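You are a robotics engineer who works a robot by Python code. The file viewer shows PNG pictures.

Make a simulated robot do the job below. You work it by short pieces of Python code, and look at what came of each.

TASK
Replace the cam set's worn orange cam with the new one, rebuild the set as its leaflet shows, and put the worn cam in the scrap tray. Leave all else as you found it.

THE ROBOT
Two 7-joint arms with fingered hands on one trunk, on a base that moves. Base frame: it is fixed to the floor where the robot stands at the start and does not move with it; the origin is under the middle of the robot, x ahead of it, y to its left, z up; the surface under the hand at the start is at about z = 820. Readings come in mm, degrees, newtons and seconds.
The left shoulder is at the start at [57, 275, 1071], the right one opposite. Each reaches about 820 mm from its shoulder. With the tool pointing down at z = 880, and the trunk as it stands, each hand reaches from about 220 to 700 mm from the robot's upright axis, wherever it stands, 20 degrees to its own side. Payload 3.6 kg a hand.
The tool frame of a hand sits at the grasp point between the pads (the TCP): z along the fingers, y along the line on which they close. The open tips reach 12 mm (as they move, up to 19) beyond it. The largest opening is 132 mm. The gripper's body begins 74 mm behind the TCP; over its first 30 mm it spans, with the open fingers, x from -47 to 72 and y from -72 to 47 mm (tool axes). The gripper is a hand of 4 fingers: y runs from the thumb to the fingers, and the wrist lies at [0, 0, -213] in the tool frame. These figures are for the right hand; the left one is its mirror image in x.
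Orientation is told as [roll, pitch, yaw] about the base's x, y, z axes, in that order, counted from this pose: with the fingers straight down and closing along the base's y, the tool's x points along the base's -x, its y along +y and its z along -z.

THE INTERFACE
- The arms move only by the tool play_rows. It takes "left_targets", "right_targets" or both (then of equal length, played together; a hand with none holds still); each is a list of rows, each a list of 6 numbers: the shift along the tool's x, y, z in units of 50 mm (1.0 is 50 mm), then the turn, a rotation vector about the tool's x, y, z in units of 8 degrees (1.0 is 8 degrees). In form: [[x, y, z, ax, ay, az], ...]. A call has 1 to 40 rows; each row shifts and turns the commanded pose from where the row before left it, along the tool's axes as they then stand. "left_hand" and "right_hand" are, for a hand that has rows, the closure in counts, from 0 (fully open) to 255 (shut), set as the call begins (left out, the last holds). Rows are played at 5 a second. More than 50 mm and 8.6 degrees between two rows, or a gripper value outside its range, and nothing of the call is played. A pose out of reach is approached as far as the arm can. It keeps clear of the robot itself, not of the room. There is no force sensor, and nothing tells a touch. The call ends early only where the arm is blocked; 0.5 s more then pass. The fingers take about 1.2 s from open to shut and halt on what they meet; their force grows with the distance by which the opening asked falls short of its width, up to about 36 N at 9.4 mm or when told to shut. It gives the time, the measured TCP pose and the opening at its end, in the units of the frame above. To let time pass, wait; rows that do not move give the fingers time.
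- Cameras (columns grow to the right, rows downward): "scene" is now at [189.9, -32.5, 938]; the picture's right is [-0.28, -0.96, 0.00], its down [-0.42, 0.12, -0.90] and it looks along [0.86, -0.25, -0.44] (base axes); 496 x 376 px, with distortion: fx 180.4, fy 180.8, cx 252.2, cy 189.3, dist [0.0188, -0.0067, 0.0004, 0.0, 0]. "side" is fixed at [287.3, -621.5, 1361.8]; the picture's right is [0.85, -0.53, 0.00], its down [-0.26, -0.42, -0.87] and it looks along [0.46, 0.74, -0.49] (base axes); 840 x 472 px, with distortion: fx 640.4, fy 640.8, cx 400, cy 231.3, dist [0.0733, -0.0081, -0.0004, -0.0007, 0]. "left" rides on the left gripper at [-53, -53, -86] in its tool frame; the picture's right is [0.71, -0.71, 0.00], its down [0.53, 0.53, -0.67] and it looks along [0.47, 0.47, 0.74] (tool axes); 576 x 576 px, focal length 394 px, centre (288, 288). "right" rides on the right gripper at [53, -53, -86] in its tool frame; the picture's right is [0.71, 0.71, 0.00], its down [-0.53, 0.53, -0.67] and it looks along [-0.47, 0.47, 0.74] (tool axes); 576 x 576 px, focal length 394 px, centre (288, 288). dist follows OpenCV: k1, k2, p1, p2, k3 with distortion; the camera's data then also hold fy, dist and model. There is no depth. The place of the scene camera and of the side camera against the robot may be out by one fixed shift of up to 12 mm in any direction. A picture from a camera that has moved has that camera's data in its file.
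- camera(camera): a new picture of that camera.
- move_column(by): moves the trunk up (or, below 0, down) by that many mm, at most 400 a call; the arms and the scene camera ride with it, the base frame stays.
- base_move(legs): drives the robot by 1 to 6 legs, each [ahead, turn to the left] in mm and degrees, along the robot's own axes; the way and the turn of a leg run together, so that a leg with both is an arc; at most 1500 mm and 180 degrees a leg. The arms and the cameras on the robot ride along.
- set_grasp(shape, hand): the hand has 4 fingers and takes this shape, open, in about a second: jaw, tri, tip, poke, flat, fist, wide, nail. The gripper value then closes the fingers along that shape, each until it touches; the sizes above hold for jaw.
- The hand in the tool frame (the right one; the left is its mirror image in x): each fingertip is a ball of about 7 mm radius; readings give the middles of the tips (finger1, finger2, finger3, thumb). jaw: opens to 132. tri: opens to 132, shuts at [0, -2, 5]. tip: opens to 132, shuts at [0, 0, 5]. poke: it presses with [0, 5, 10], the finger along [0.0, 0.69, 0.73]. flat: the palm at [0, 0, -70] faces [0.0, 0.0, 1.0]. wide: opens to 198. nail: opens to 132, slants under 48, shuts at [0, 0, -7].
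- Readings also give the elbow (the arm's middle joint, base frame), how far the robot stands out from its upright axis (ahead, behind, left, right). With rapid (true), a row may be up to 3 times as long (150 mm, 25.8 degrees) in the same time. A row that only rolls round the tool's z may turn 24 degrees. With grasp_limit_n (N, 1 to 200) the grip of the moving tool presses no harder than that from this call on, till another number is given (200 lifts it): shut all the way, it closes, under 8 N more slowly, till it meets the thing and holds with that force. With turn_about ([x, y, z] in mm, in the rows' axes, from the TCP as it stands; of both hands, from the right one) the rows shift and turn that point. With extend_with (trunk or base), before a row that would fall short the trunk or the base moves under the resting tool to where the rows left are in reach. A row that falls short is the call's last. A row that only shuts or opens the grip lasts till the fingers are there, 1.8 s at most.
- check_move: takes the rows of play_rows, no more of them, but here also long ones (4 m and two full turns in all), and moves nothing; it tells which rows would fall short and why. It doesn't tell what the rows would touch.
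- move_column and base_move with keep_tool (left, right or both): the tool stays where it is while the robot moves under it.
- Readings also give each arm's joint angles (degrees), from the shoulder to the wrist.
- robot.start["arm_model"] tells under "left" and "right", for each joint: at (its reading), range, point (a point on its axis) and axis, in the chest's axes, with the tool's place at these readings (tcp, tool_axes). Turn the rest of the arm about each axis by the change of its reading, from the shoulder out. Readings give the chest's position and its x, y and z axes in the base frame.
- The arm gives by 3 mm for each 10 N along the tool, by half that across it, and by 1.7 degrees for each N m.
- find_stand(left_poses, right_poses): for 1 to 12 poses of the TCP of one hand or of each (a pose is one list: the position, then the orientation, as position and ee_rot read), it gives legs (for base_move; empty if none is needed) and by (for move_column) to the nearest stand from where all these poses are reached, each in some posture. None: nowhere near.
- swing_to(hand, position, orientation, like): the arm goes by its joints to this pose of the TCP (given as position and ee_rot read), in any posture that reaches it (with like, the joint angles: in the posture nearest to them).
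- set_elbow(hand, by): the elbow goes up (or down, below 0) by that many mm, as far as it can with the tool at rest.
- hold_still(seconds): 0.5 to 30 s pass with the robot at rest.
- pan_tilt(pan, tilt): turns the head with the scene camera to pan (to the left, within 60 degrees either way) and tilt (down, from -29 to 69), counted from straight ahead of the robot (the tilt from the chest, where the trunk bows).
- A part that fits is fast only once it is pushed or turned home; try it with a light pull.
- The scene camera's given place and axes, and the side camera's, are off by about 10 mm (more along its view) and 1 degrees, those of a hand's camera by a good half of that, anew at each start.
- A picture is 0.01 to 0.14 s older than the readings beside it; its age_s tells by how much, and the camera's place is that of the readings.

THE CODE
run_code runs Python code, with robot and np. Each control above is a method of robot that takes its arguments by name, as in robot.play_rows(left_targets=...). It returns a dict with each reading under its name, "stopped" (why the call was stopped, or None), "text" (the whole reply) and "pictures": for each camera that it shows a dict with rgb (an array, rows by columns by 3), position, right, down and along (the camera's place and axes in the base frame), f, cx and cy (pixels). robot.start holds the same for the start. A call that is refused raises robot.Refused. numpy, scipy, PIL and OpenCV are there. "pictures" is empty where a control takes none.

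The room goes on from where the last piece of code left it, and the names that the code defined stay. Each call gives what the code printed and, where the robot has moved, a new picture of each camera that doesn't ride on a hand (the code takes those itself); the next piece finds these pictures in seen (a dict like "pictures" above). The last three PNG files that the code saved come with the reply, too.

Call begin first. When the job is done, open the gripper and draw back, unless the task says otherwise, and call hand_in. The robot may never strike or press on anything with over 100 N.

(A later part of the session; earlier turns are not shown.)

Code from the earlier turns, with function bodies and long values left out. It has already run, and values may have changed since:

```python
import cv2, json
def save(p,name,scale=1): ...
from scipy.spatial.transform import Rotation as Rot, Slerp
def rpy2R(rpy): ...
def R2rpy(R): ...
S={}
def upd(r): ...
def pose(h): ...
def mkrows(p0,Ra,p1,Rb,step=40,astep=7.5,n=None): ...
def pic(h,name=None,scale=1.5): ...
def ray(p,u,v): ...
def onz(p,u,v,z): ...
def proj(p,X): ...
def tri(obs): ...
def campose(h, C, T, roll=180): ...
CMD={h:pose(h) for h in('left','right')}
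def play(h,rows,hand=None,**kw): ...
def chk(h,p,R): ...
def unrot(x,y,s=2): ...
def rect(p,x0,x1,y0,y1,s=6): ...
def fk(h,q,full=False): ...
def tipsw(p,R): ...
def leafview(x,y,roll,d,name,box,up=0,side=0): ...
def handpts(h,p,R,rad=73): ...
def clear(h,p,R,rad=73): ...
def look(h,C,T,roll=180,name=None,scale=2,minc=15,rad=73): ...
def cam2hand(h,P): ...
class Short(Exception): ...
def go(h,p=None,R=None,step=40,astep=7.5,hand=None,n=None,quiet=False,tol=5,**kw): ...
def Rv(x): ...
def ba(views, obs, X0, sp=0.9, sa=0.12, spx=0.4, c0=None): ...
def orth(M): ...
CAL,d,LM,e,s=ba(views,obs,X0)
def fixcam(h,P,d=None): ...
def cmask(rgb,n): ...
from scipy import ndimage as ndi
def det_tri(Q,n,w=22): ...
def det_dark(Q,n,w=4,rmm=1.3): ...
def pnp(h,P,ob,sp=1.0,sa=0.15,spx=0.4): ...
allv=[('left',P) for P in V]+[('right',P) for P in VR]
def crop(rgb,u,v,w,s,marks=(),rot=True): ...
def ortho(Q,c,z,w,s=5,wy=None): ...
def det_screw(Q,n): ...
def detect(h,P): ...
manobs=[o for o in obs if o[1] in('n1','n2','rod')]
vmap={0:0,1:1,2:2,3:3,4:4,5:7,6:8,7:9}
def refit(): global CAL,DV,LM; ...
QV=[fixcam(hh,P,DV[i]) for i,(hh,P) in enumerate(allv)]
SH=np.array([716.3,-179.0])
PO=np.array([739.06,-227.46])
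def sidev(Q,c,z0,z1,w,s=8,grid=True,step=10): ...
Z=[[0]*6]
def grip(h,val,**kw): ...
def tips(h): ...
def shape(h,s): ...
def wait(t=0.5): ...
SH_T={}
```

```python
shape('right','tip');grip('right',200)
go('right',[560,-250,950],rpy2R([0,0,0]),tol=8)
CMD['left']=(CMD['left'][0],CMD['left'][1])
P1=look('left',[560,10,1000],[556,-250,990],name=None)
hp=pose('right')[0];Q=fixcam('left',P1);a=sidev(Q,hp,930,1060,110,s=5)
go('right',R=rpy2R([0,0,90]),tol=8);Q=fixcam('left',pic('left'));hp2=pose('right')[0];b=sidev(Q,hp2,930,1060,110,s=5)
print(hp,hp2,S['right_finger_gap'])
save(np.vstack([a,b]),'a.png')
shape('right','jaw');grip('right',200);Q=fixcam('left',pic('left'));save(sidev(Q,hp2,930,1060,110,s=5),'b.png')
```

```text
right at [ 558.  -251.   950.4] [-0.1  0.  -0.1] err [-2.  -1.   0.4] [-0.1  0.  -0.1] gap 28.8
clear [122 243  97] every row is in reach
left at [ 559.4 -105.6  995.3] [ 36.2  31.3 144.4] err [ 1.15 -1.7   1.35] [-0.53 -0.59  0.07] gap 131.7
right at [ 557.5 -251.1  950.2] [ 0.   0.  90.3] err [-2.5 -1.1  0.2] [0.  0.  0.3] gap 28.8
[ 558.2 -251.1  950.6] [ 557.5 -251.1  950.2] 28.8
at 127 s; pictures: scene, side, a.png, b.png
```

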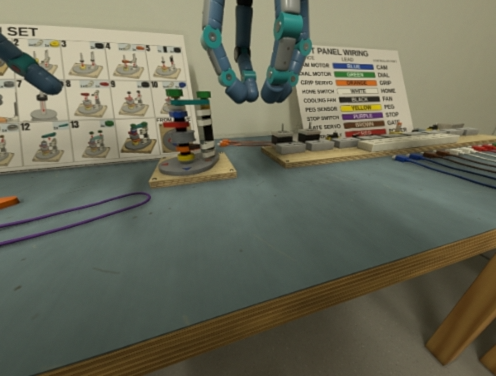

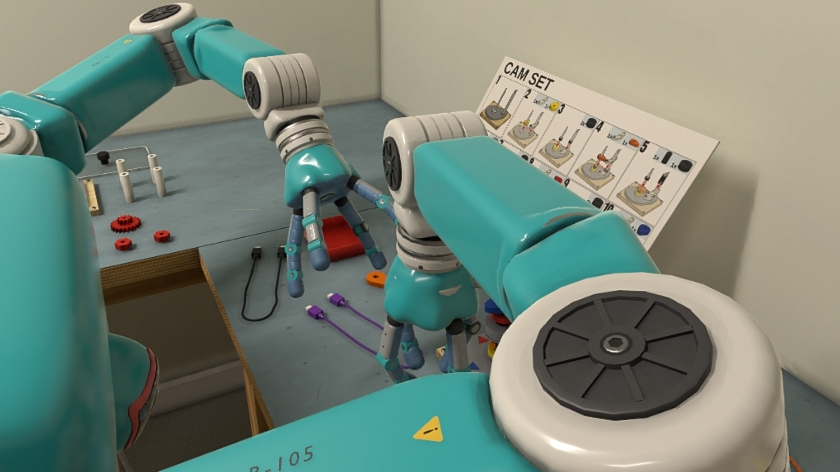

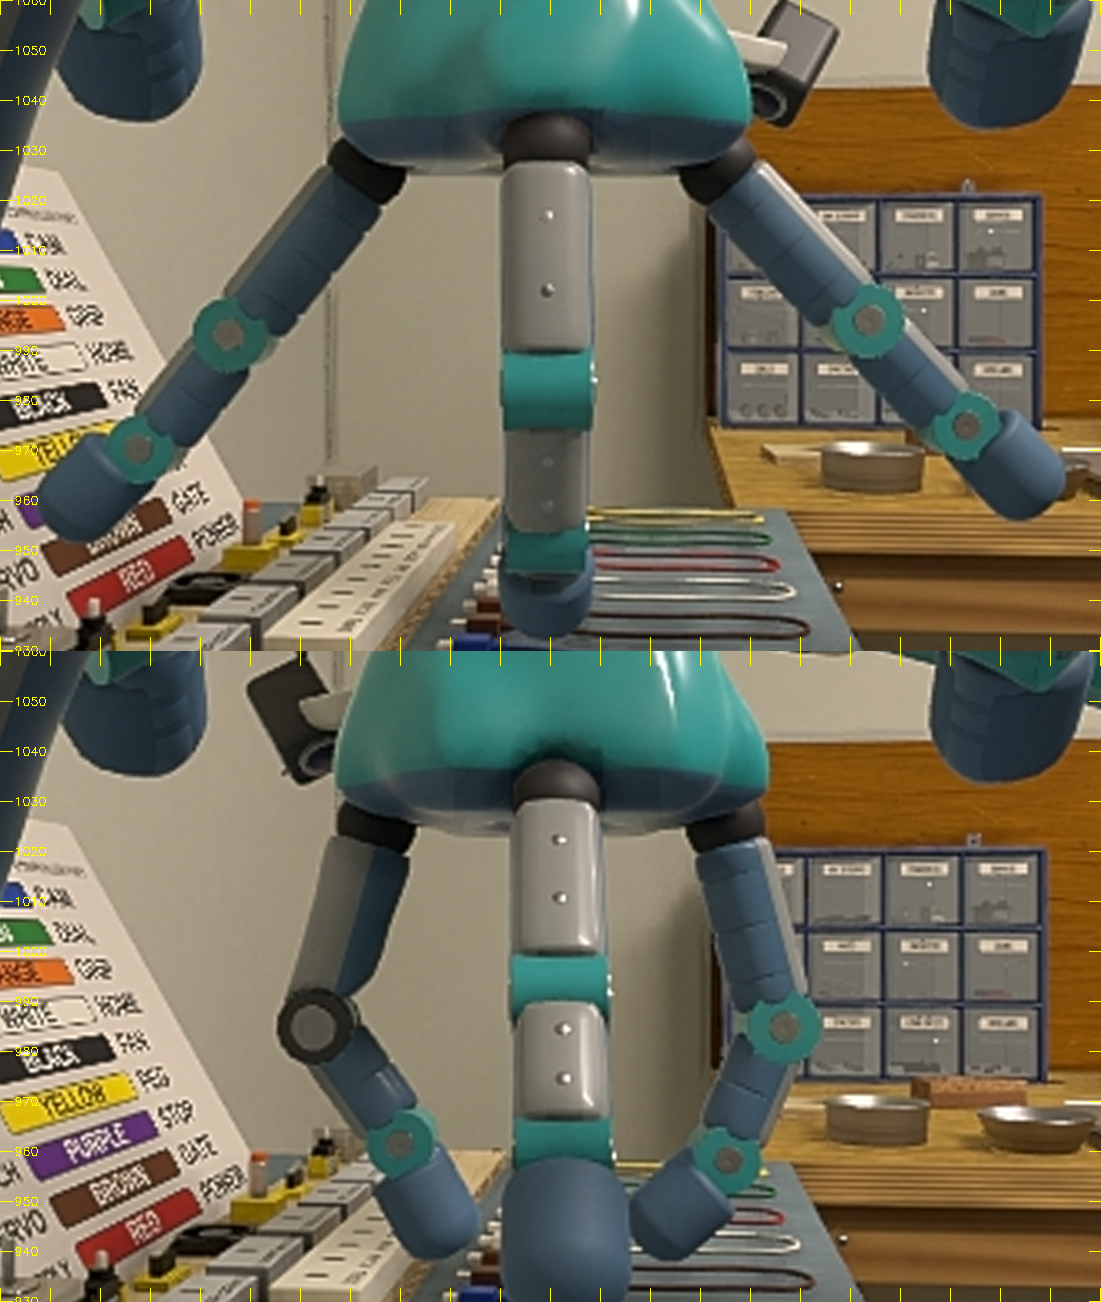

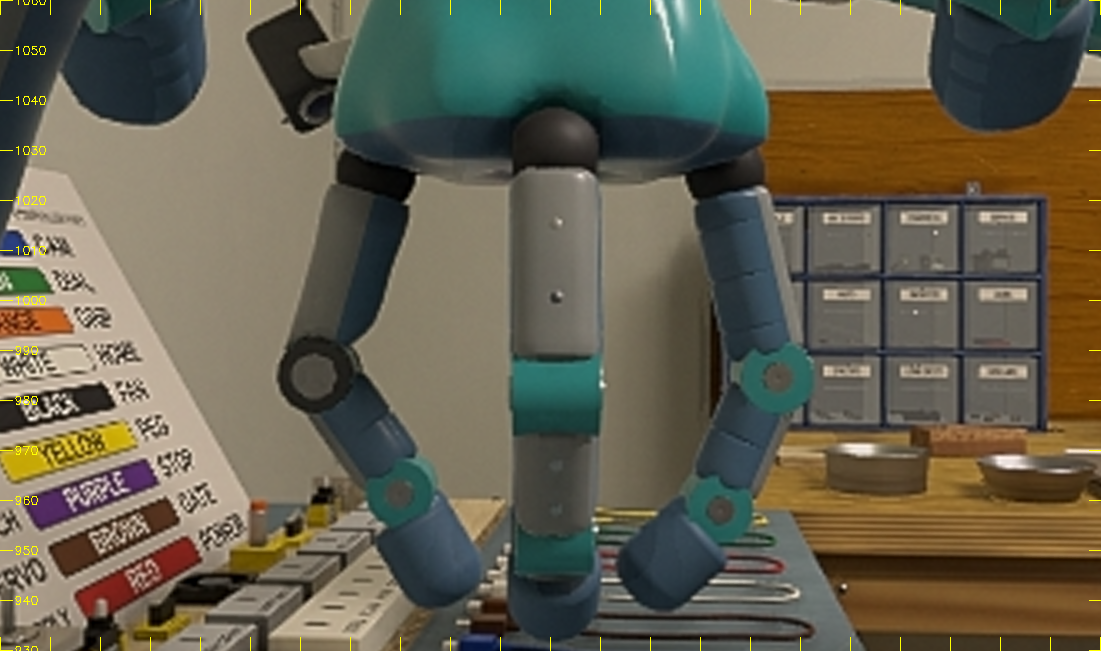

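```python
import time
go('left',[590,60,1000],rpy2R([10,10,170]),tol=8)
grip('right',0)
go('right',[600,-240,1000],rpy2R([0,0,90]),tol=8)
r=go('right',[700,-185,1000],rpy2R([0,0,120]),tol=8)
print([l for l in r['text'].split('\n') if 'allow' in l],S['right_joint angles'])
def rot(h,deg,hand=None,dz=0,step=20,**kw):
    # turn about base +z (counter-clockwise from above) for a tool that points down; dz rise in mm
    n=max(1,int(np.ceil(abs(deg)/step)));rows=[[0,0,-dz/n/50,0,0,-deg/n/8]]*n
    p,R=CMD[h];r=play(h,rows,hand,**kw)
    CMD[h]=(p-R[:,2]*dz,R@Rv([0,0,-np.radians(deg)]))
    pm,Rm=pose(h);ea=np.degrees(Rot.from_matrix(Rm@CMD[h][1].T).magnitude())
    if r.get('stopped') or ea>5 or np.linalg.norm(pm-CMD[h][0])>8:
        print(r['text']);CMD[h]=(pm,Rm);raise Short('rot')
    return r
VR2=[]
for i in range(9):
    P=pic('right');VR2.append(P);print(S['right_position'],S['right_ee_rot'],S['right_joint angles'],[o[0] for o in detect('right',P)])
    if i<8: rot('right',-30)
save(np.vstack([np.hstack([np.rot90(VR2[i]['rgb'],2) for i in r_]) for r_ in((0,2),(5,8))]),'a.png')
```

```text
left at [ 588.5   57.  1001.1] [ 10.2  10.2 170.1] err [-1.5 -3.   1.1] [-0.23 -0.16  0.06] gap 131.7
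right at [ 597.3 -238.5 1001.4] [ 0.  0. 90.] err [-2.7  1.5  1.4] [0. 0. 0.] gap 130.3
right at [ 697.1 -184.4 1001.6] [  0.    0.  120.2] err [-2.9  0.6  1.6] [0.  0.  0.2] gap 130.3
["right joints allow a turn about the tool's z of: [350.0, -10.0]"] [112.3, 22.1, -76.1, 55.3, 106.4, -98.3, -159.6]
[697.1, -184.4, 1001.6] [0.0, 0.0, 120.2] [112.3, 22.1, -76.1, 55.3, 106.4, -98.3, -159.6] ['red', 'RF']
[698.8, -185.7, 1001.9] [0.3, 0.0, 90.0] [112.7, 22.1, -77.8, 55.1, 107.9, -97.3, -130.0] ['LB', 'RF']
[699.3, -184.4, 1001.1] [0.0, 0.1, 59.7] [114.2, 22.3, -81.1, 54.9, 110.7, -95.6, -100.5] ['blue', 'LB']
[697.7, -184.9, 1000.7] [0.0, 0.0, 30.0] [115.8, 22.6, -84.1, 55.3, 113.7, -94.3, -71.0] ['blue', 'LF']
[698.0, -184.6, 1000.2] [0.0, 0.1, -0.2] [117.1, 22.7, -87.1, 55.3, 116.2, -92.7, -41.4] ['blue', 'LF', 'RB']
[698.8, -185.7, 1000.9] [-0.1, 0.1, -30.1] [118.1, 22.9, -90.2, 55.6, 118.9, -91.2, -12.3] ['red', 'blue', 'LF', 'RB']
[698.0, -185.5, 1000.9] [-0.2, -0.1, -60.1] [118.9, 22.6, -91.7, 55.1, 120.3, -90.7, 17.0] ['red', 'blue', 'LB', 'LF', 'RF']
[697.6, -185.3, 1000.8] [0.2, -0.3, -90.0] [121.0, 22.5, -96.0, 55.4, 124.1, -88.7, 46.0] ['red', 'blue', 'LB', 'RF']
[697.8, -185.9, 1000.4] [0.0, -0.3, -120.1] [123.1, 22.3, -100.7, 55.2, 128.6, -86.8, 74.5] ['red', 'blue', 'LB', 'RF']
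at 139 s; pictures: scene, side, a.png
```

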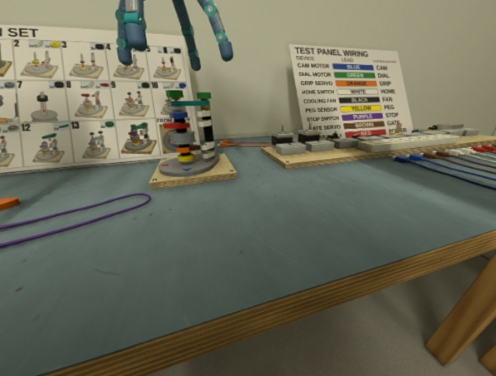

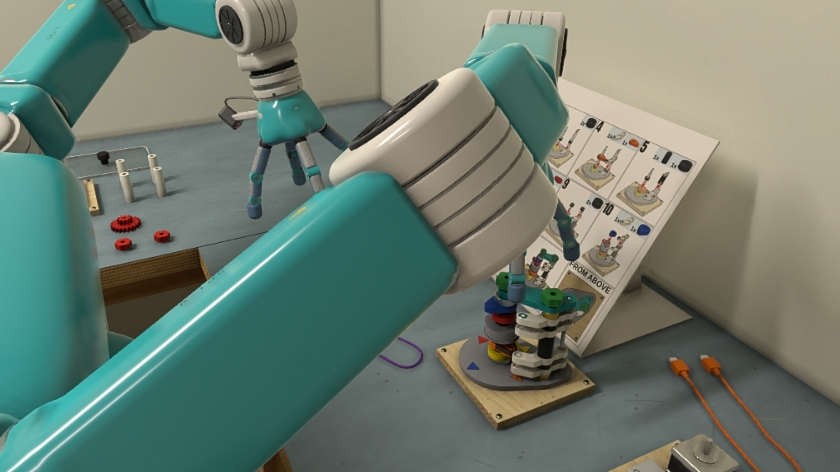

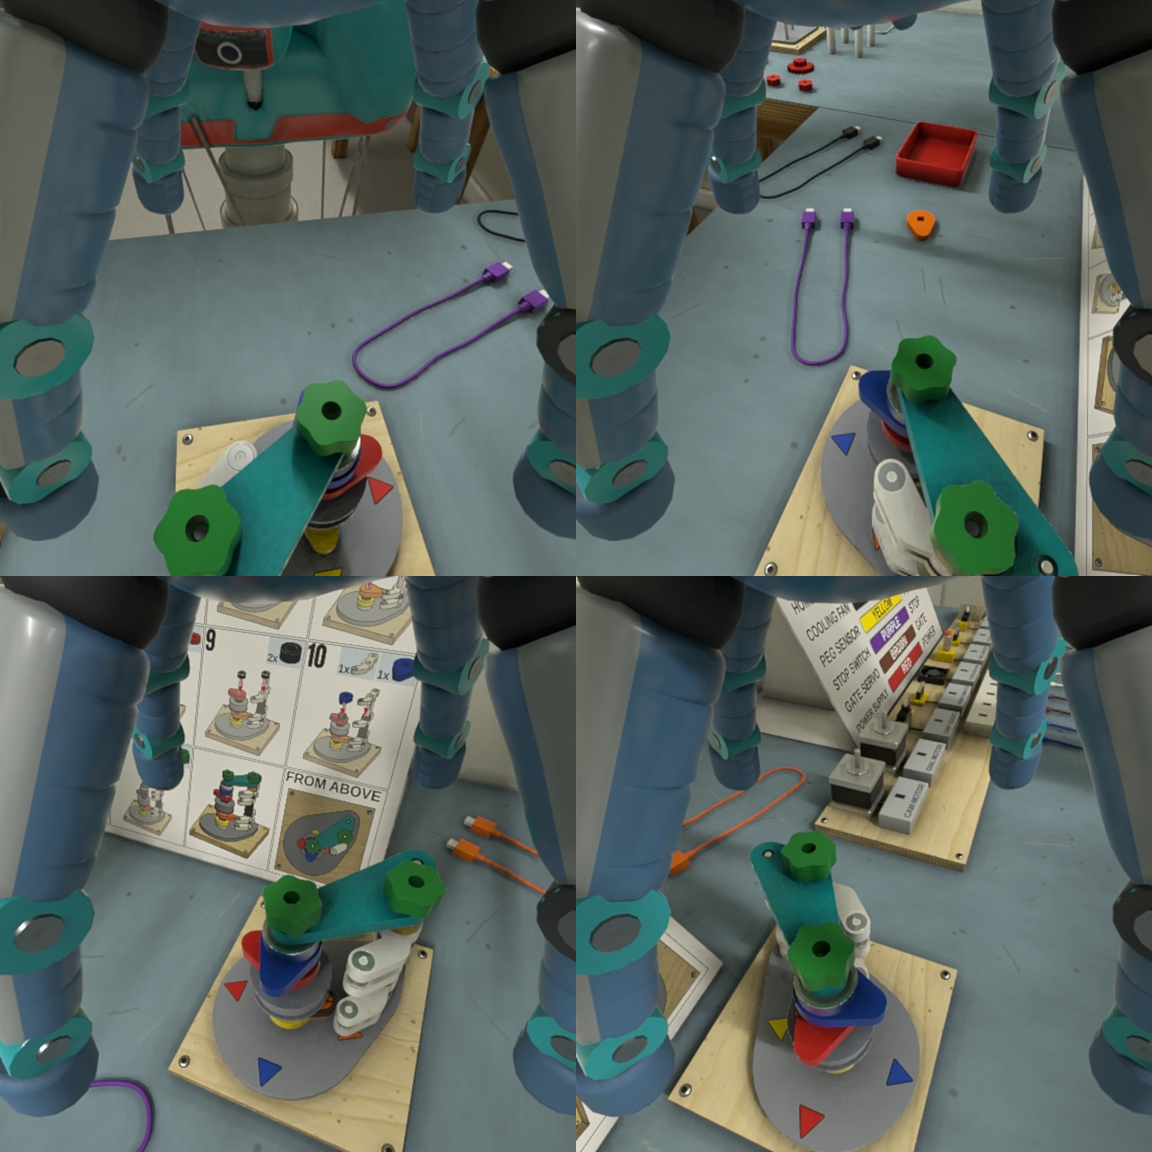

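```python
def det_hole(Q,n):
    X=LM[n];u,v=proj(Q,X)[0]
    if not(15<u<560 and 15<v<560): return None
    if (X-Q['position'])[2]/np.linalg.norm(X-Q['position'])>-0.45: return None
    o=ortho(Q,X,X[2],8,5).astype(np.float32);yy,xx=np.mgrid[-40:41,-40:41]/5;rr=np.hypot(xx,yy)
    g=o[...,1]-0.5*(o[...,0]+o[...,2]);rg=(rr>6)&(rr<7.5);ref=np.median(g[rg])
    if ref<20 or np.mean(g[rg]<0.6*ref)>0.05: return None
    m=np.clip((0.8-g/ref)/0.25,0,1)*(rr<6);m=np.maximum(m,ndi.binary_erosion(ndi.binary_fill_holes(m>0.5)));a=m.sum()/25
    if not 20<a<50: return None
    cx,cy=(m*xx).sum()/m.sum(),(m*yy).sum()/m.sum()
    uu,vv=proj(Q,[X[0]-cy,X[1]-cx,X[2]])[0]
    return uu,vv,a,np.hypot(uu-u,vv-v)
allv+= [('right',P) for P in VR2]
def refit():
    global CAL,LM,DV
    ob2=[(vmap[o[0]],*o[1:]) for o in manobs if o[1]=='rod' or o[0] in(0,1,2)]
    for i,(hh,P) in enumerate(allv):
        ob=detect(hh,P);Q=fixcam(hh,P,pnp(hh,P,ob)[0])
        for n in('n1','n2'):
            b=det_hole(Q,n)
            if b: ob.append((n,*b))
        ob2+=[(i,*o[:3]) for o in ob]
    CAL,DV,LM,e,s=ba(allv,ob2,LM,sp=0.55,sa=0.06,spx=0.2);print(len(ob2),np.sqrt((e**2).mean()));return ob2,e,s
for it in range(2): ob2,e,s=refit()
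print(CAL);print(DV.std(0));[print(n,v) for n,v in LM.items()]
print([(o[0],o[1],ee.round(1)) for o,ee in zip(ob2,e) if np.abs(ee).max()>0.5])
cov=np.linalg.inv(s.jac.T@s.jac);print(np.sqrt(np.diag(cov))[:14])
QV=[fixcam(hh,P,DV[i]) for i,(hh,P) in enumerate(allv)]
save(np.vstack([np.hstack([ortho(QV[i],LM[n],LM[n][2],18,10) for i in(4,15,21)]) for n in('n1','n2')]),'a.png')
```

```text
124 0.10099561224590842
126 0.123944131401291
[[ 2.98  2.32 -6.42  0.13 -0.3   0.29 -0.45]
 [ 3.41 -0.44  0.46  0.33 -0.02  0.09 -0.48]]
[0.43 0.61 0.57 0.04 0.03 0.02]
LB [ 794.33 -137.27  832.78]
LF [ 672.95 -124.27  832.76]
RB [ 781.24 -258.52  832.88]
RF [ 659.92 -245.63  832.75]
blue [ 679.19 -174.22  840.21]
n1 [ 716.37 -178.27  957.49]
n2 [ 739.29 -226.88  955.61]
red [ 720.53 -140.86  840.16]
rod [ 763.44 -229.86  941.94]
yel [ 753.92 -182.04  840.42]
[(14, 'blue', array([-1.1,  0.1]))]
[0.34 0.48 0.95 0.05 0.06 0.06 0.98 0.23 0.4  0.77 0.04 0.05 0.06 0.66]
at 139 s; pictures: a.png
```

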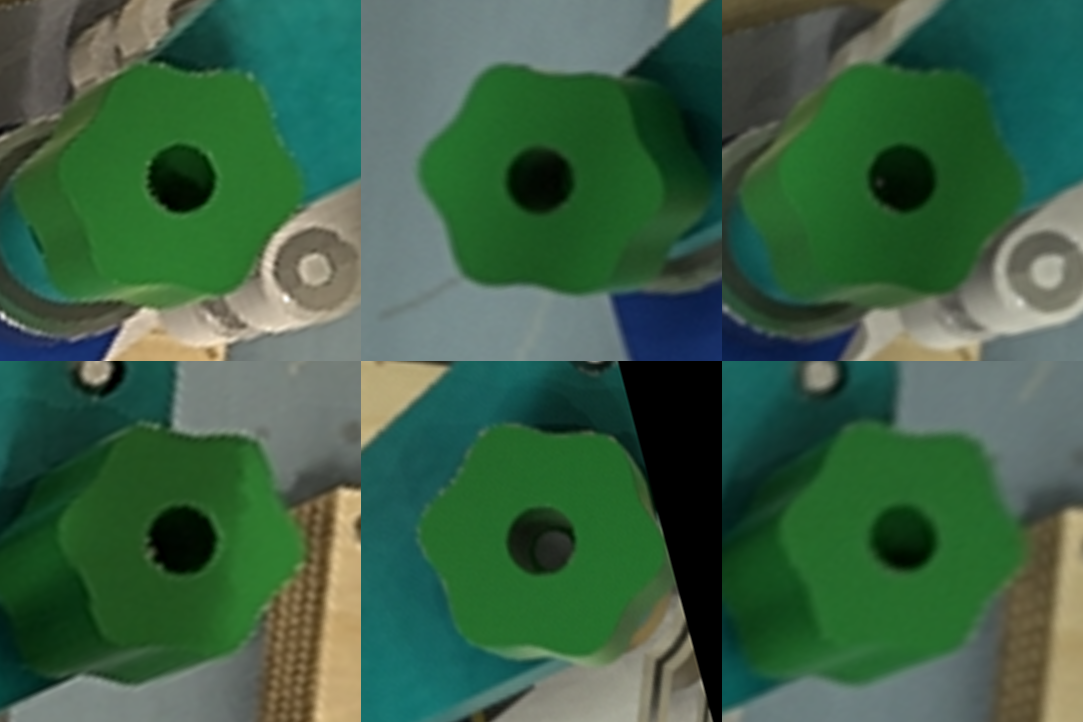

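```python
SH=LM['n1'][:2].copy();PO=LM['n2'][:2].copy();ROD=LM['rod'][:2].copy()
HOLES=['n1','n2']
def loc(h,verbose=False):
    P=pic(h);ob=detect(h,P)
    d=pnp(h,P,ob,0.6,0.06,0.25)[0] if ob else np.zeros(6)
    Q=fixcam(h,P,d)
    for n in HOLES:
        b=det_hole(Q,n)
        if b: ob.append((n,*b))
    if ob:
        d,e=pnp(h,P,ob,0.6,0.06,0.25);Q=fixcam(h,P,d)
        if verbose or np.abs(e).max()>1: print('  loc',[o[0] for o in ob],'d',d,'maxres %.2f'%np.abs(e).max())
    Q['n']=len(ob)
    return Q
def show(Q,name,scale=2): save(np.rot90(Q['rgb'],2).copy(),name,scale)
def yawR(y): return rpy2R([0,0,y])
grip('right',175)
go('right',[PO[0],PO[1],985],yawR(-96),tol=8)
Q=loc('right',True);print(Q['hp'],R2rpy(Q['hR']))
p0=CMD['right'][0].copy();q0=Q['hp'].copy()
for dp in([1,0,0],[2,0,0],[1,0,0],[0,0,0],[0,1,0],[0,2,0],[0,1,0],[0,0,0],[0,0,-1],[0,0,-2],[0,0,-1],[0,0,0],[0.3,0,0],[0.3,0.3,0]):
    go('right',p0+dp,quiet=True,tol=8);Q=loc('right');print(dp,Q['hp']-q0,pose('right')[0]-q0,R2rpy(Q['hR']),Q['n'])
show(Q,'a.png')
```

```text
right at [ 738.6 -229.   986.7] [  0.   -0.2 -95.6] err [-0.69 -2.12  1.7 ] [-0.2   0.02  0.4 ] gap 40.9
  loc ['LB', 'RF', 'n1', 'n2'] d [ 0.7  -0.46  0.41  0.03  0.06 -0.02] maxres 1.33
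[ 738.89 -228.24  986.28] [  0.13  -0.18 -95.78]
  loc ['LB', 'RF', 'n1', 'n2'] d [ 0.48 -0.1  -0.64  0.03  0.01  0.05] maxres 2.11
[1, 0, 0] [1.36 0.11 0.08] [ 2.61 -0.96  1.52] [  0.18  -0.22 -95.79] 4
  loc ['LB', 'RF', 'n1', 'n2'] d [ 1.05  0.83  0.19  0.02 -0.02  0.04] maxres 2.35
[2, 0, 0] [ 1.54  0.47 -0.57] [ 2.51 -0.16  0.22] [  0.13  -0.21 -95.8 ] 4
  loc ['LB', 'RF', 'n1', 'n2'] d [ 0.24  0.7  -0.89  0.06  0.02  0.03] maxres 1.75
[1, 0, 0] [ 0.08  1.64 -0.63] [ 0.01  2.34 -0.18] [  0.16  -0.23 -95.85] 4
  loc ['LB', 'RF', 'n1', 'n2'] d [ 1.27  0.28 -0.69 -0.05 -0.02  0.04] maxres 1.88
[0, 0, 0] [-0.3   0.95 -0.15] [-0.89  0.14 -0.38] [  0.13  -0.18 -95.85] 4
  loc ['LB', 'RF', 'n1', 'n2'] d [ 0.22 -0.62 -0.14  0.03  0.05 -0.04] maxres 1.47
[0, 1, 0] [-0.83  1.71 -0.1 ] [-0.99  0.84  0.42] [  0.17  -0.21 -95.77] 4
[0, 2, 0] [-1.51  3.67  0.28] [-1.39  3.04  0.32] [  0.13  -0.19 -95.78] 4
  loc ['LB', 'RF', 'n1', 'n2'] d [ 0.08  0.4  -1.16  0.05  0.02 -0.05] maxres 1.54
[0, 1, 0] [-0.89  2.41  0.22] [-1.29  1.74 -0.58] [  0.13  -0.2  -95.79] 4
  loc ['LB', 'RF', 'n1', 'n2'] d [ 1.13 -0.46 -0.62  0.06 -0.06  0.02] maxres 1.43
[0, 0, 0] [-1.14  1.89  0.31] [-1.89  0.34  0.02] [  0.07  -0.25 -95.82] 4
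  loc ['LB', 'RF', 'n1', 'n2'] d [ 0.45 -0.37 -0.56  0.09  0.01  0.01] maxres 1.16
[0, 0, -1] [-1.1   2.75 -1.18] [-2.29  1.44 -0.38] [  0.14  -0.25 -95.81] 4
  loc ['LB', 'RF', 'n1', 'n2'] d [ 1.29 -0.14 -0.37  0.03 -0.05  0.04] maxres 1.27
[0, 0, -2] [-1.23  2.16 -1.95] [-0.89  1.04 -0.78] [  0.12  -0.22 -95.84] 4
  loc ['LB', 'RF', 'n1', 'n2'] d [ 1.31 -0.19 -0.45  0.04 -0.06  0.04] maxres 1.16
[0, 0, -1] [-1.24  2.1  -2.05] [-0.89  1.04 -0.88] [  0.11  -0.22 -95.83] 4
  loc ['LB', 'RF', 'n1', 'n2'] d [ 0.68 -0.04 -0.66  0.05  0.02  0.05] maxres 1.54
[0, 0, 0] [-1.32  2.32 -0.65] [-0.69  2.04 -1.58] [  0.14  -0.21 -95.83] 4
  loc ['LB', 'RF', 'n1', 'n2'] d [-0.98  0.49 -0.53  0.02  0.02 -0.01] maxres 1.34
[0.3, 0, 0] [-1.54  1.71 -1.04] [-1.59  0.94 -0.18] [  0.17  -0.18 -95.81] 4
  loc ['LB', 'RF', 'n1', 'n2'] d [ 0.46  0.66 -0.77  0.03  0.01  0.07] maxres 1.07
[0.3, 0.3, 0] [-1.24  3.07 -1.69] [-2.19  2.74 -1.78] [  0.14  -0.21 -95.81] 4
at 151 s; pictures: scene, side, a.png
```

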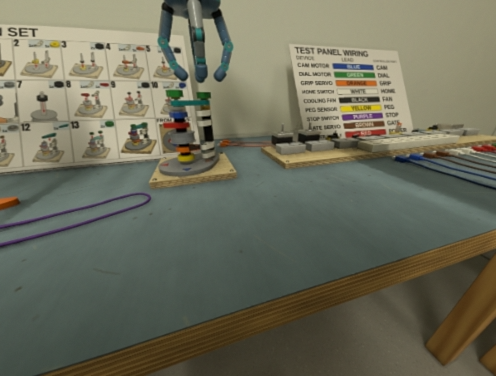

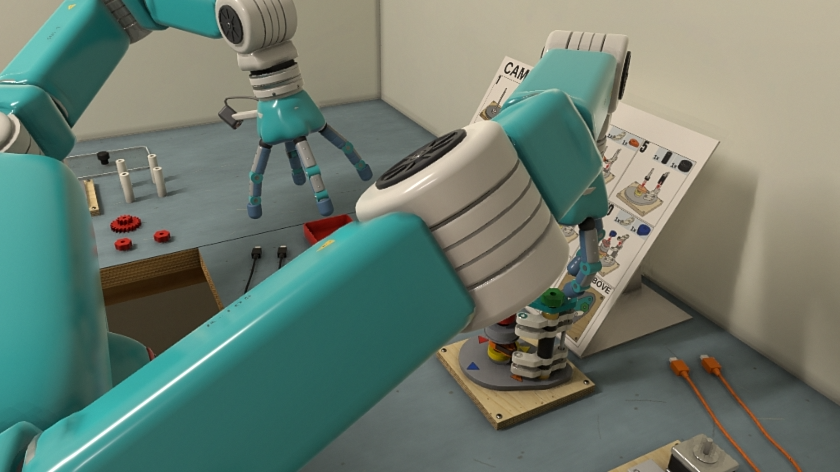

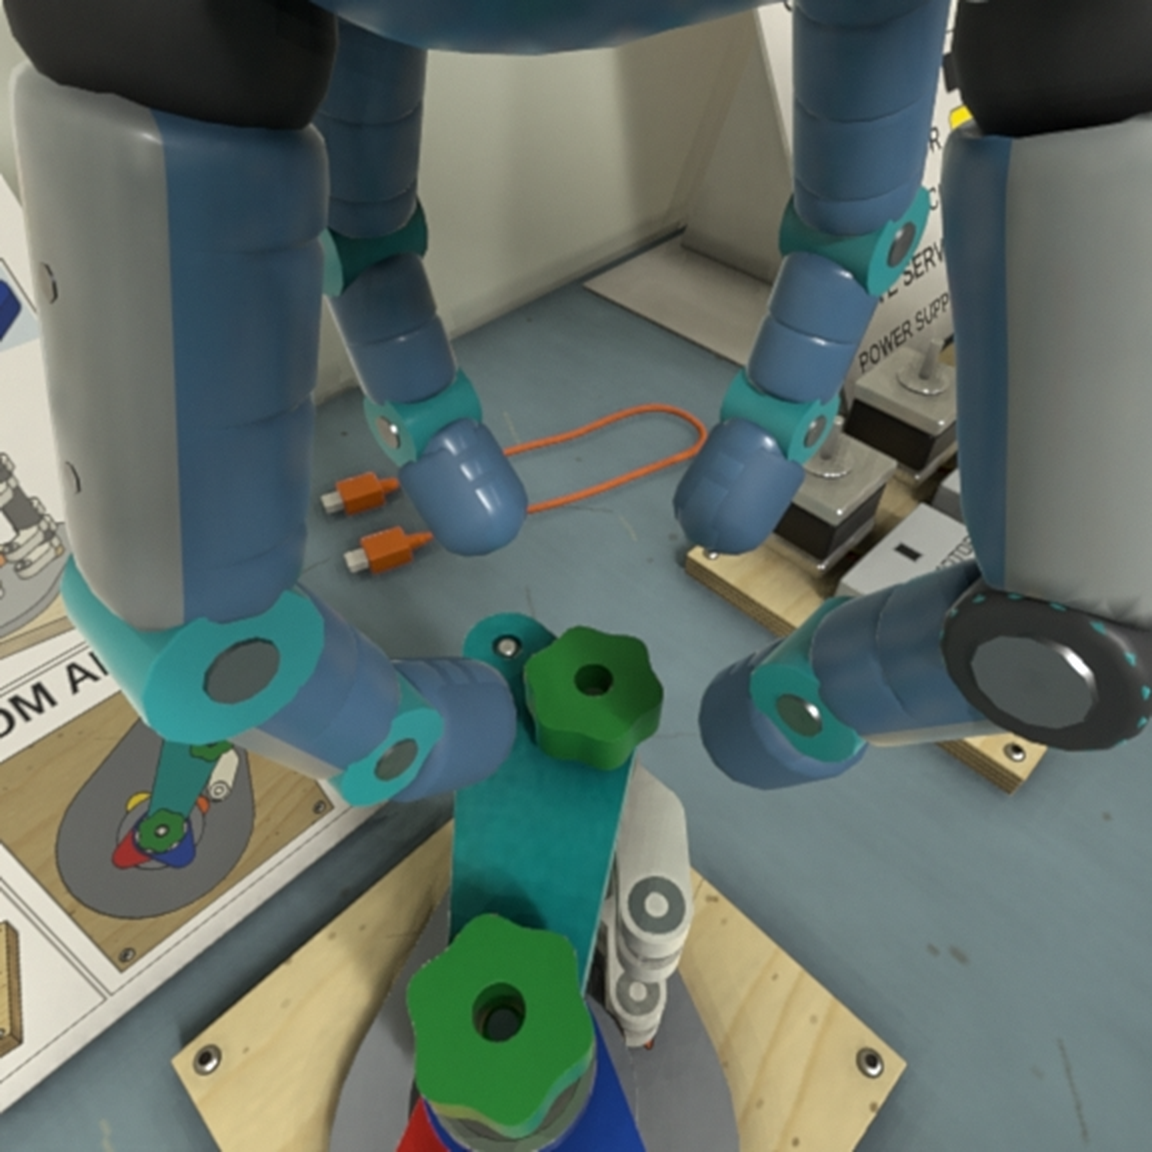

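```python
def loc(h,verbose=False):
    P=pic(h);ob=detect(h,P)
    d=pnp(h,P,ob,0.6,0.06,0.25)[0] if ob else np.zeros(6)
    Q=fixcam(h,P,d)
    for n in HOLES:
        b=det_hole(Q,n)
        if b: ob.append((n,*b))
    if ob:
        d,e=pnp(h,P,ob,0.6,0.06,0.25);Q=fixcam(h,P,d)
        if verbose: print('  loc',[(o[0],tuple(float(x) for x in ee.round(1))) for o,ee in zip(ob,e)],'d',d)
    Q['n']=len(ob);Q['ob']=ob
    return Q
for i in range(3):
    wait(1);Q=loc('right',True);print(Q['hp']-q0,pose('right')[0]-q0,S['right_joint angles'],S['chest position'])
for dp in([2,0,0],[0,0,0],[2,0,0],[0,0,0]):
    go('right',p0+dp,quiet=True,tol=8)
    for i in range(2):
        Q=loc('right');print(dp,Q['hp']-q0,pose('right')[0]-q0,S['right_joint angles'],S['chest position'],S['clock']);wait(1)
```

```text
loc [('LB', (0.2, 0.0)), ('RF', (-0.2, -0.0)), ('n1', (-0.4, 0.1)), ('n2', (1.3, -0.3))] d [ 0.44  0.6  -0.74  0.03  0.01  0.05]
[-1.16  2.9  -1.55] [-2.09  2.64 -1.68] [117.8, 21.1, -99.8, 44.4, 124.7, -89.5, 41.6] [193.1, -107.1, 1047.3]
  loc [('LB', (0.2, 0.0)), ('RF', (-0.2, 0.0)), ('n1', (-0.4, 0.1)), ('n2', (1.2, -0.3))] d [ 0.44  0.64 -0.79  0.03  0.01  0.06]
[-1.15  2.94 -1.6 ] [-2.09  2.64 -1.68] [117.8, 21.1, -99.8, 44.4, 124.7, -89.5, 41.6] [193.1, -107.1, 1047.3]
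  loc [('LB', (0.2, 0.0)), ('RF', (-0.2, 0.0)), ('n1', (-0.4, 0.1)), ('n2', (1.3, -0.3))] d [ 0.43  0.66 -0.81  0.03  0.01  0.06]
[-1.16  2.96 -1.62] [-2.09  2.64 -1.68] [117.8, 21.1, -99.8, 44.4, 124.7, -89.5, 41.6] [193.1, -107.1, 1047.3]
[2, 0, 0] [ 0.69  2.42 -1.38] [ 1.61  2.54 -1.48] [117.7, 20.6, -99.8, 43.2, 124.6, -89.9, 40.9] [193.1, -107.2, 1047.3] 154.2
[2, 0, 0] [ 0.68  2.48 -1.17] [ 1.71  2.54 -1.38] [117.7, 20.6, -99.8, 43.3, 124.6, -89.9, 41.0] [193.1, -107.2, 1047.3] 155.2
[0, 0, 0] [-0.62  2.19 -2.11] [-1.19  1.74 -2.38] [117.7, 21.1, -99.8, 44.3, 124.6, -89.6, 41.4] [193.1, -107.2, 1047.3] 156.7
[0, 0, 0] [-0.57  2.49 -1.56] [ 0.41  1.74 -0.48] [117.8, 21.0, -99.8, 44.1, 124.6, -89.7, 41.4] [193.1, -107.2, 1047.3] 157.7
[2, 0, 0] [ 1.33  1.97 -1.48] [ 1.71  1.34 -0.58] [117.6, 20.5, -99.7, 43.0, 124.5, -90.1, 40.8] [193.2, -107.1, 1047.3] 159.2
[2, 0, 0] [ 1.32  1.98 -1.28] [ 1.71  1.34 -0.38] [117.6, 20.6, -99.7, 43.0, 124.5, -90.0, 40.8] [193.1, -107.1, 1047.3] 160.2
[0, 0, 0] [ 0.04  1.77 -1.88] [-0.09  0.04 -1.88] [117.7, 21.0, -99.7, 44.0, 124.5, -89.7, 41.3] [193.1, -107.2, 1047.3] 161.6
[0, 0, 0] [-0.15  1.71 -1.2 ] [0.11 0.54 0.12] [117.7, 21.0, -99.6, 43.9, 124.5, -89.8, 41.3] [193.1, -107.2, 1047.3] 162.6
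at 164 s; pictures: scene, side
```

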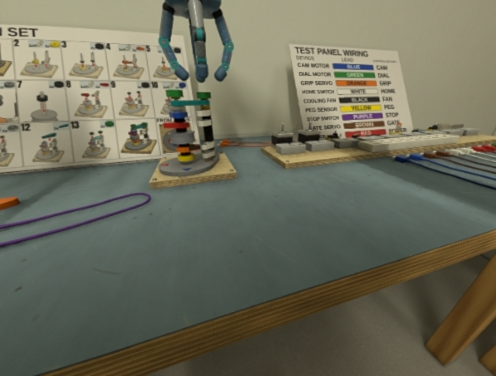

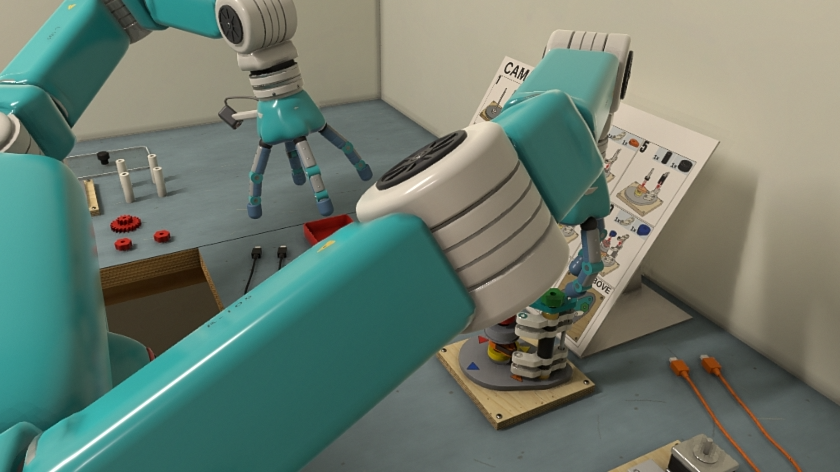

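```python
def servo(h,p,R,tol=0.45,it=6,tolz=0.8,**kw):
    p=np.array(p,float)
    for i in range(it+1):
        Q=loc(h);e=p-Q['hp'];Re=R@Q['hR'].T;ea=np.degrees(Rot.from_matrix(Re).as_rotvec())
        if (np.linalg.norm(e[:2])<tol and abs(e[2])<tolz and np.linalg.norm(ea)<0.4) or i==it: break
        go(h,CMD[h][0]+e*(1 if np.linalg.norm(e)>1.5 else 0.85),(Re if np.linalg.norm(ea)>0.25 else np.eye(3))@CMD[h][1],quiet=True,tol=9,**kw)
    print('  servo',i,'e',e,'ea',ea,'n',Q['n'])
    return Q
def rel(h,d,**kw):
    kw.setdefault('tol',9);kw.setdefault('quiet',True)
    return go(h,CMD[h][0]+np.array(d,float),**kw)
WL=campose('left',[545,0,985],[716,-178,920])
chk('left',*WL);go('left',*WL,tol=8)
go('right',[SH[0],SH[1],985],yawR(-96),tol=8)
rot('right',-60);grip('right',190);print(S['right_finger_gap'])
Q=servo('right',[*SH,975],yawR(-156))
rel('right',[0,0,-16.5],step=6)
Q=servo('right',[*SH,958.5],yawR(-156));show(Q,'a.png')
L=loc('left',True);show(L,'b.png')
```

```text
every row is in reach
left at [618.4 -77.  954.7] [  25.4   22.8 -175.8] err [-2.72  2.24  0.36] [-0.42  0.04  0.05] gap 131.7
right at [ 715.6 -179.3  984.3] [  0.   -0.3 -95.9] err [-0.77 -1.03 -0.7 ] [-0.3   0.03  0.1 ] gap 40.9
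33.5
  servo 6 e [-0.4  -1.43 -0.23] ea [-0.36 -0.41 -0.15] n 5
  servo 6 e [0.07 0.29 0.53] ea [ 0.1   0.08 -0.1 ] n 5
  loc [('red', (0.1, -0.0)), ('blue', (0.1, 0.1)), ('LF', (-0.1, -0.0))] d [ 0.27  0.25  0.08 -0.   -0.    0.02]
at 176 s; pictures: scene, side, a.png, b.png
```

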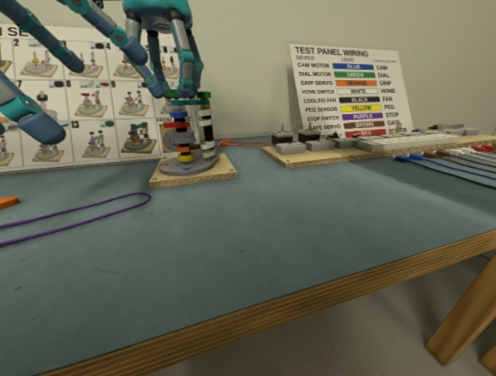

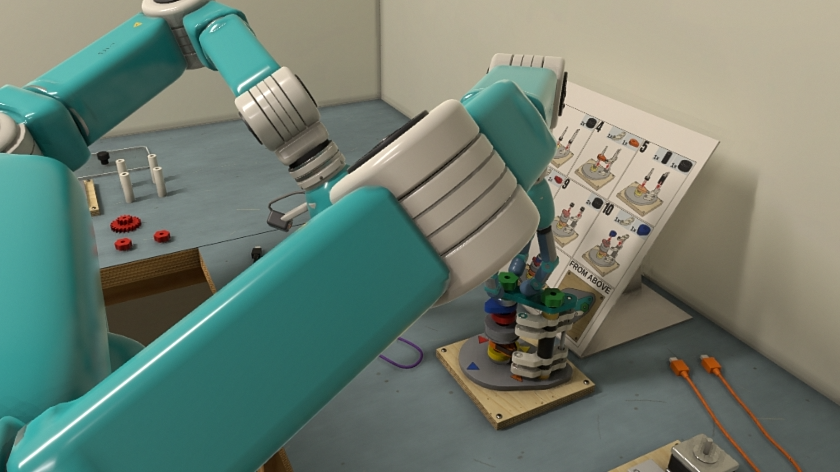

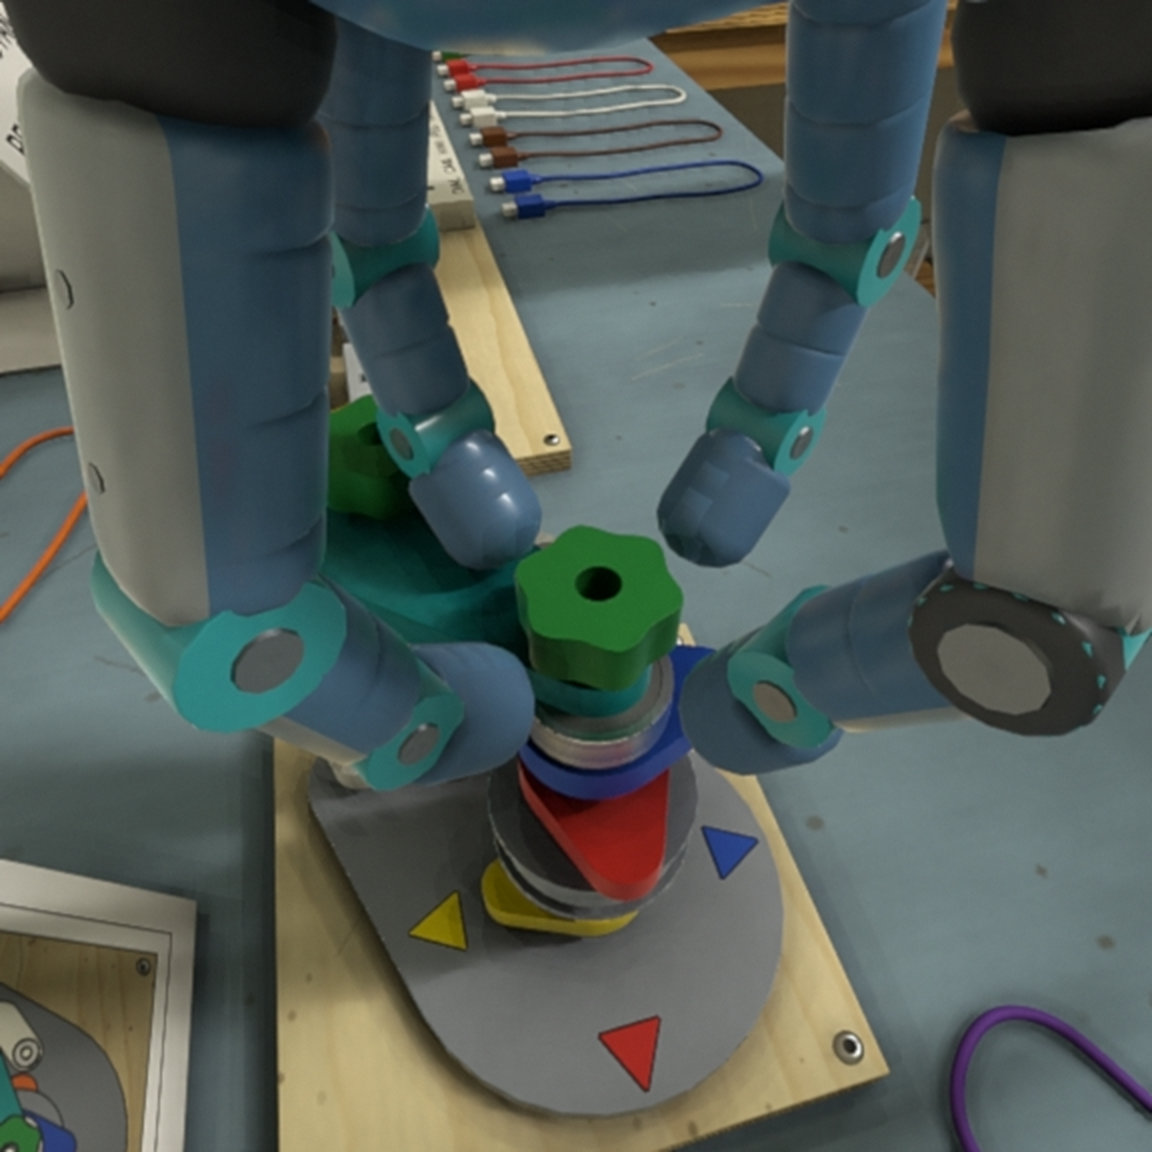

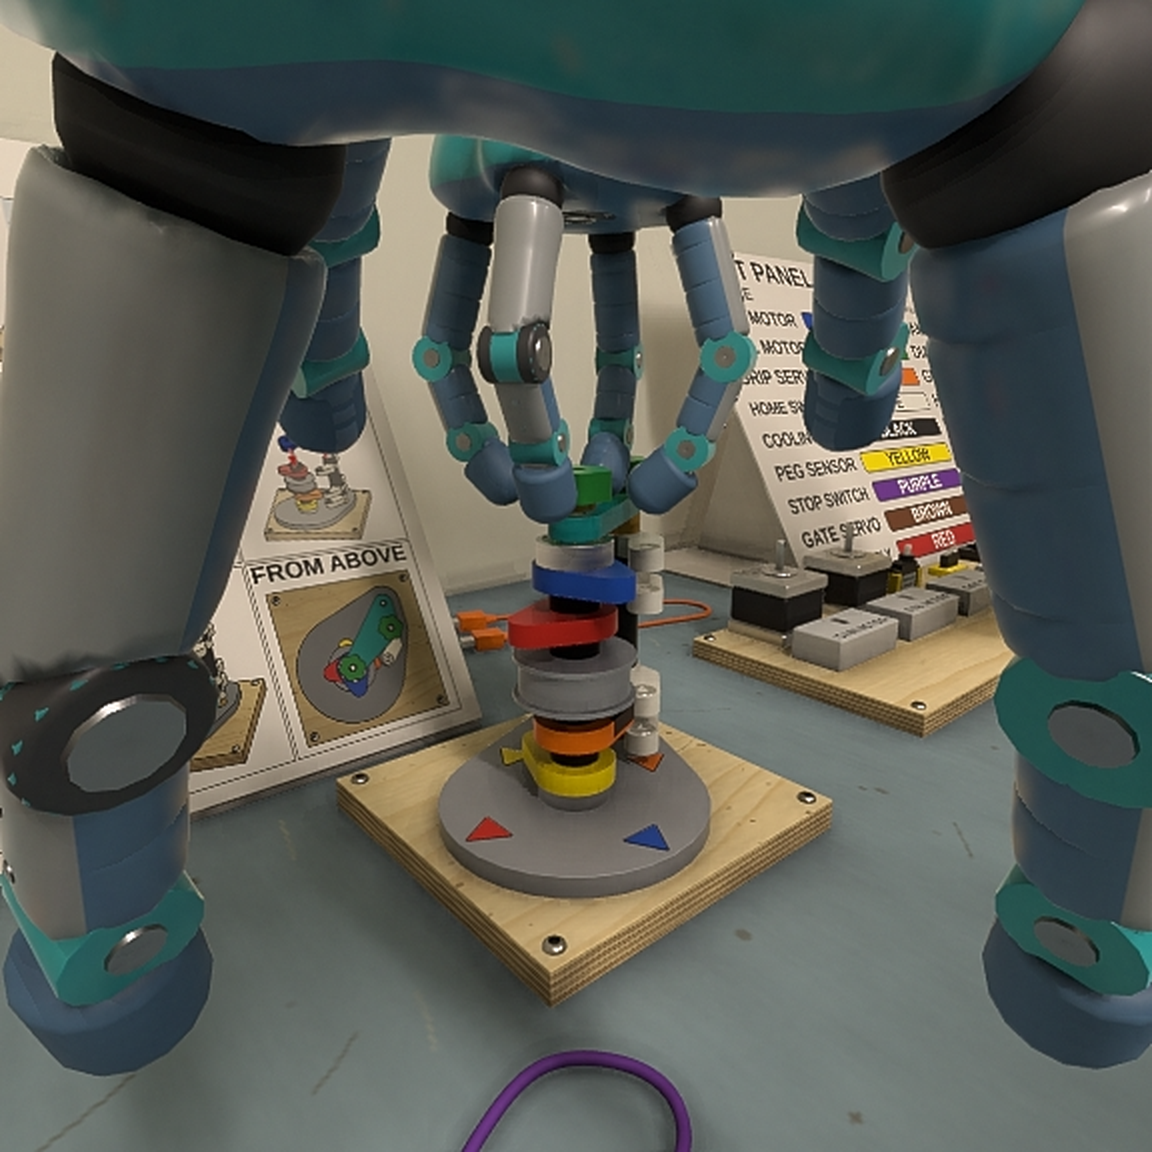

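```python
def zoomL(L,c=None,z0=890,z1=975,w=45,s=7): return sidev(L,SH if c is None else c,z0,z1,w,s)
def zoomR(Q,w=110,s=2.7,c=(275,278)): return crop(Q['rgb'],c[0],c[1],w,s)
def hcat(ims):
    H=max(i.shape[0] for i in ims);return np.hstack([np.pad(i,((0,H-i.shape[0]),(0,0),(0,0))) for i in ims])
def vcat(ims):
    W=max(i.shape[1] for i in ims);return np.vstack([np.pad(i,((0,0),(0,W-i.shape[1]),(0,0))) for i in ims])
HOLES=[]
grip('right',255,grasp_limit_n=15);print(S['right_finger_gap'],S['right_fingertips'])
Q=loc('right');L=loc('left');a=hcat([zoomR(Q),zoomL(L)]);print(Q['hp'])
r=rot('right',30,step=10);print(S['right_finger_gap'],S['right_fingertips'],S['right_ee_rot'])
Q=loc('right');L=loc('left');b=hcat([zoomR(Q),zoomL(L)]);print(Q['hp'])
save(vcat([a,b]),'a.png')
```

```text
20.2 [[16.9, 0.5, 5.2], [0.0, 15.6, 5.2], [-14.6, 0.1, 5.8], [-0.1, -16.7, 5.1]]
[ 716.41 -178.69  957.88]
20.2 [[16.9, 0.5, 5.2], [0.0, 15.6, 5.2], [-14.2, -0.3, 5.8], [0.0, -15.7, 5.2]] [0.0, -0.2, -125.9]
[ 716.44 -178.85  957.96]
at 179 s; pictures: scene, side, a.png
```

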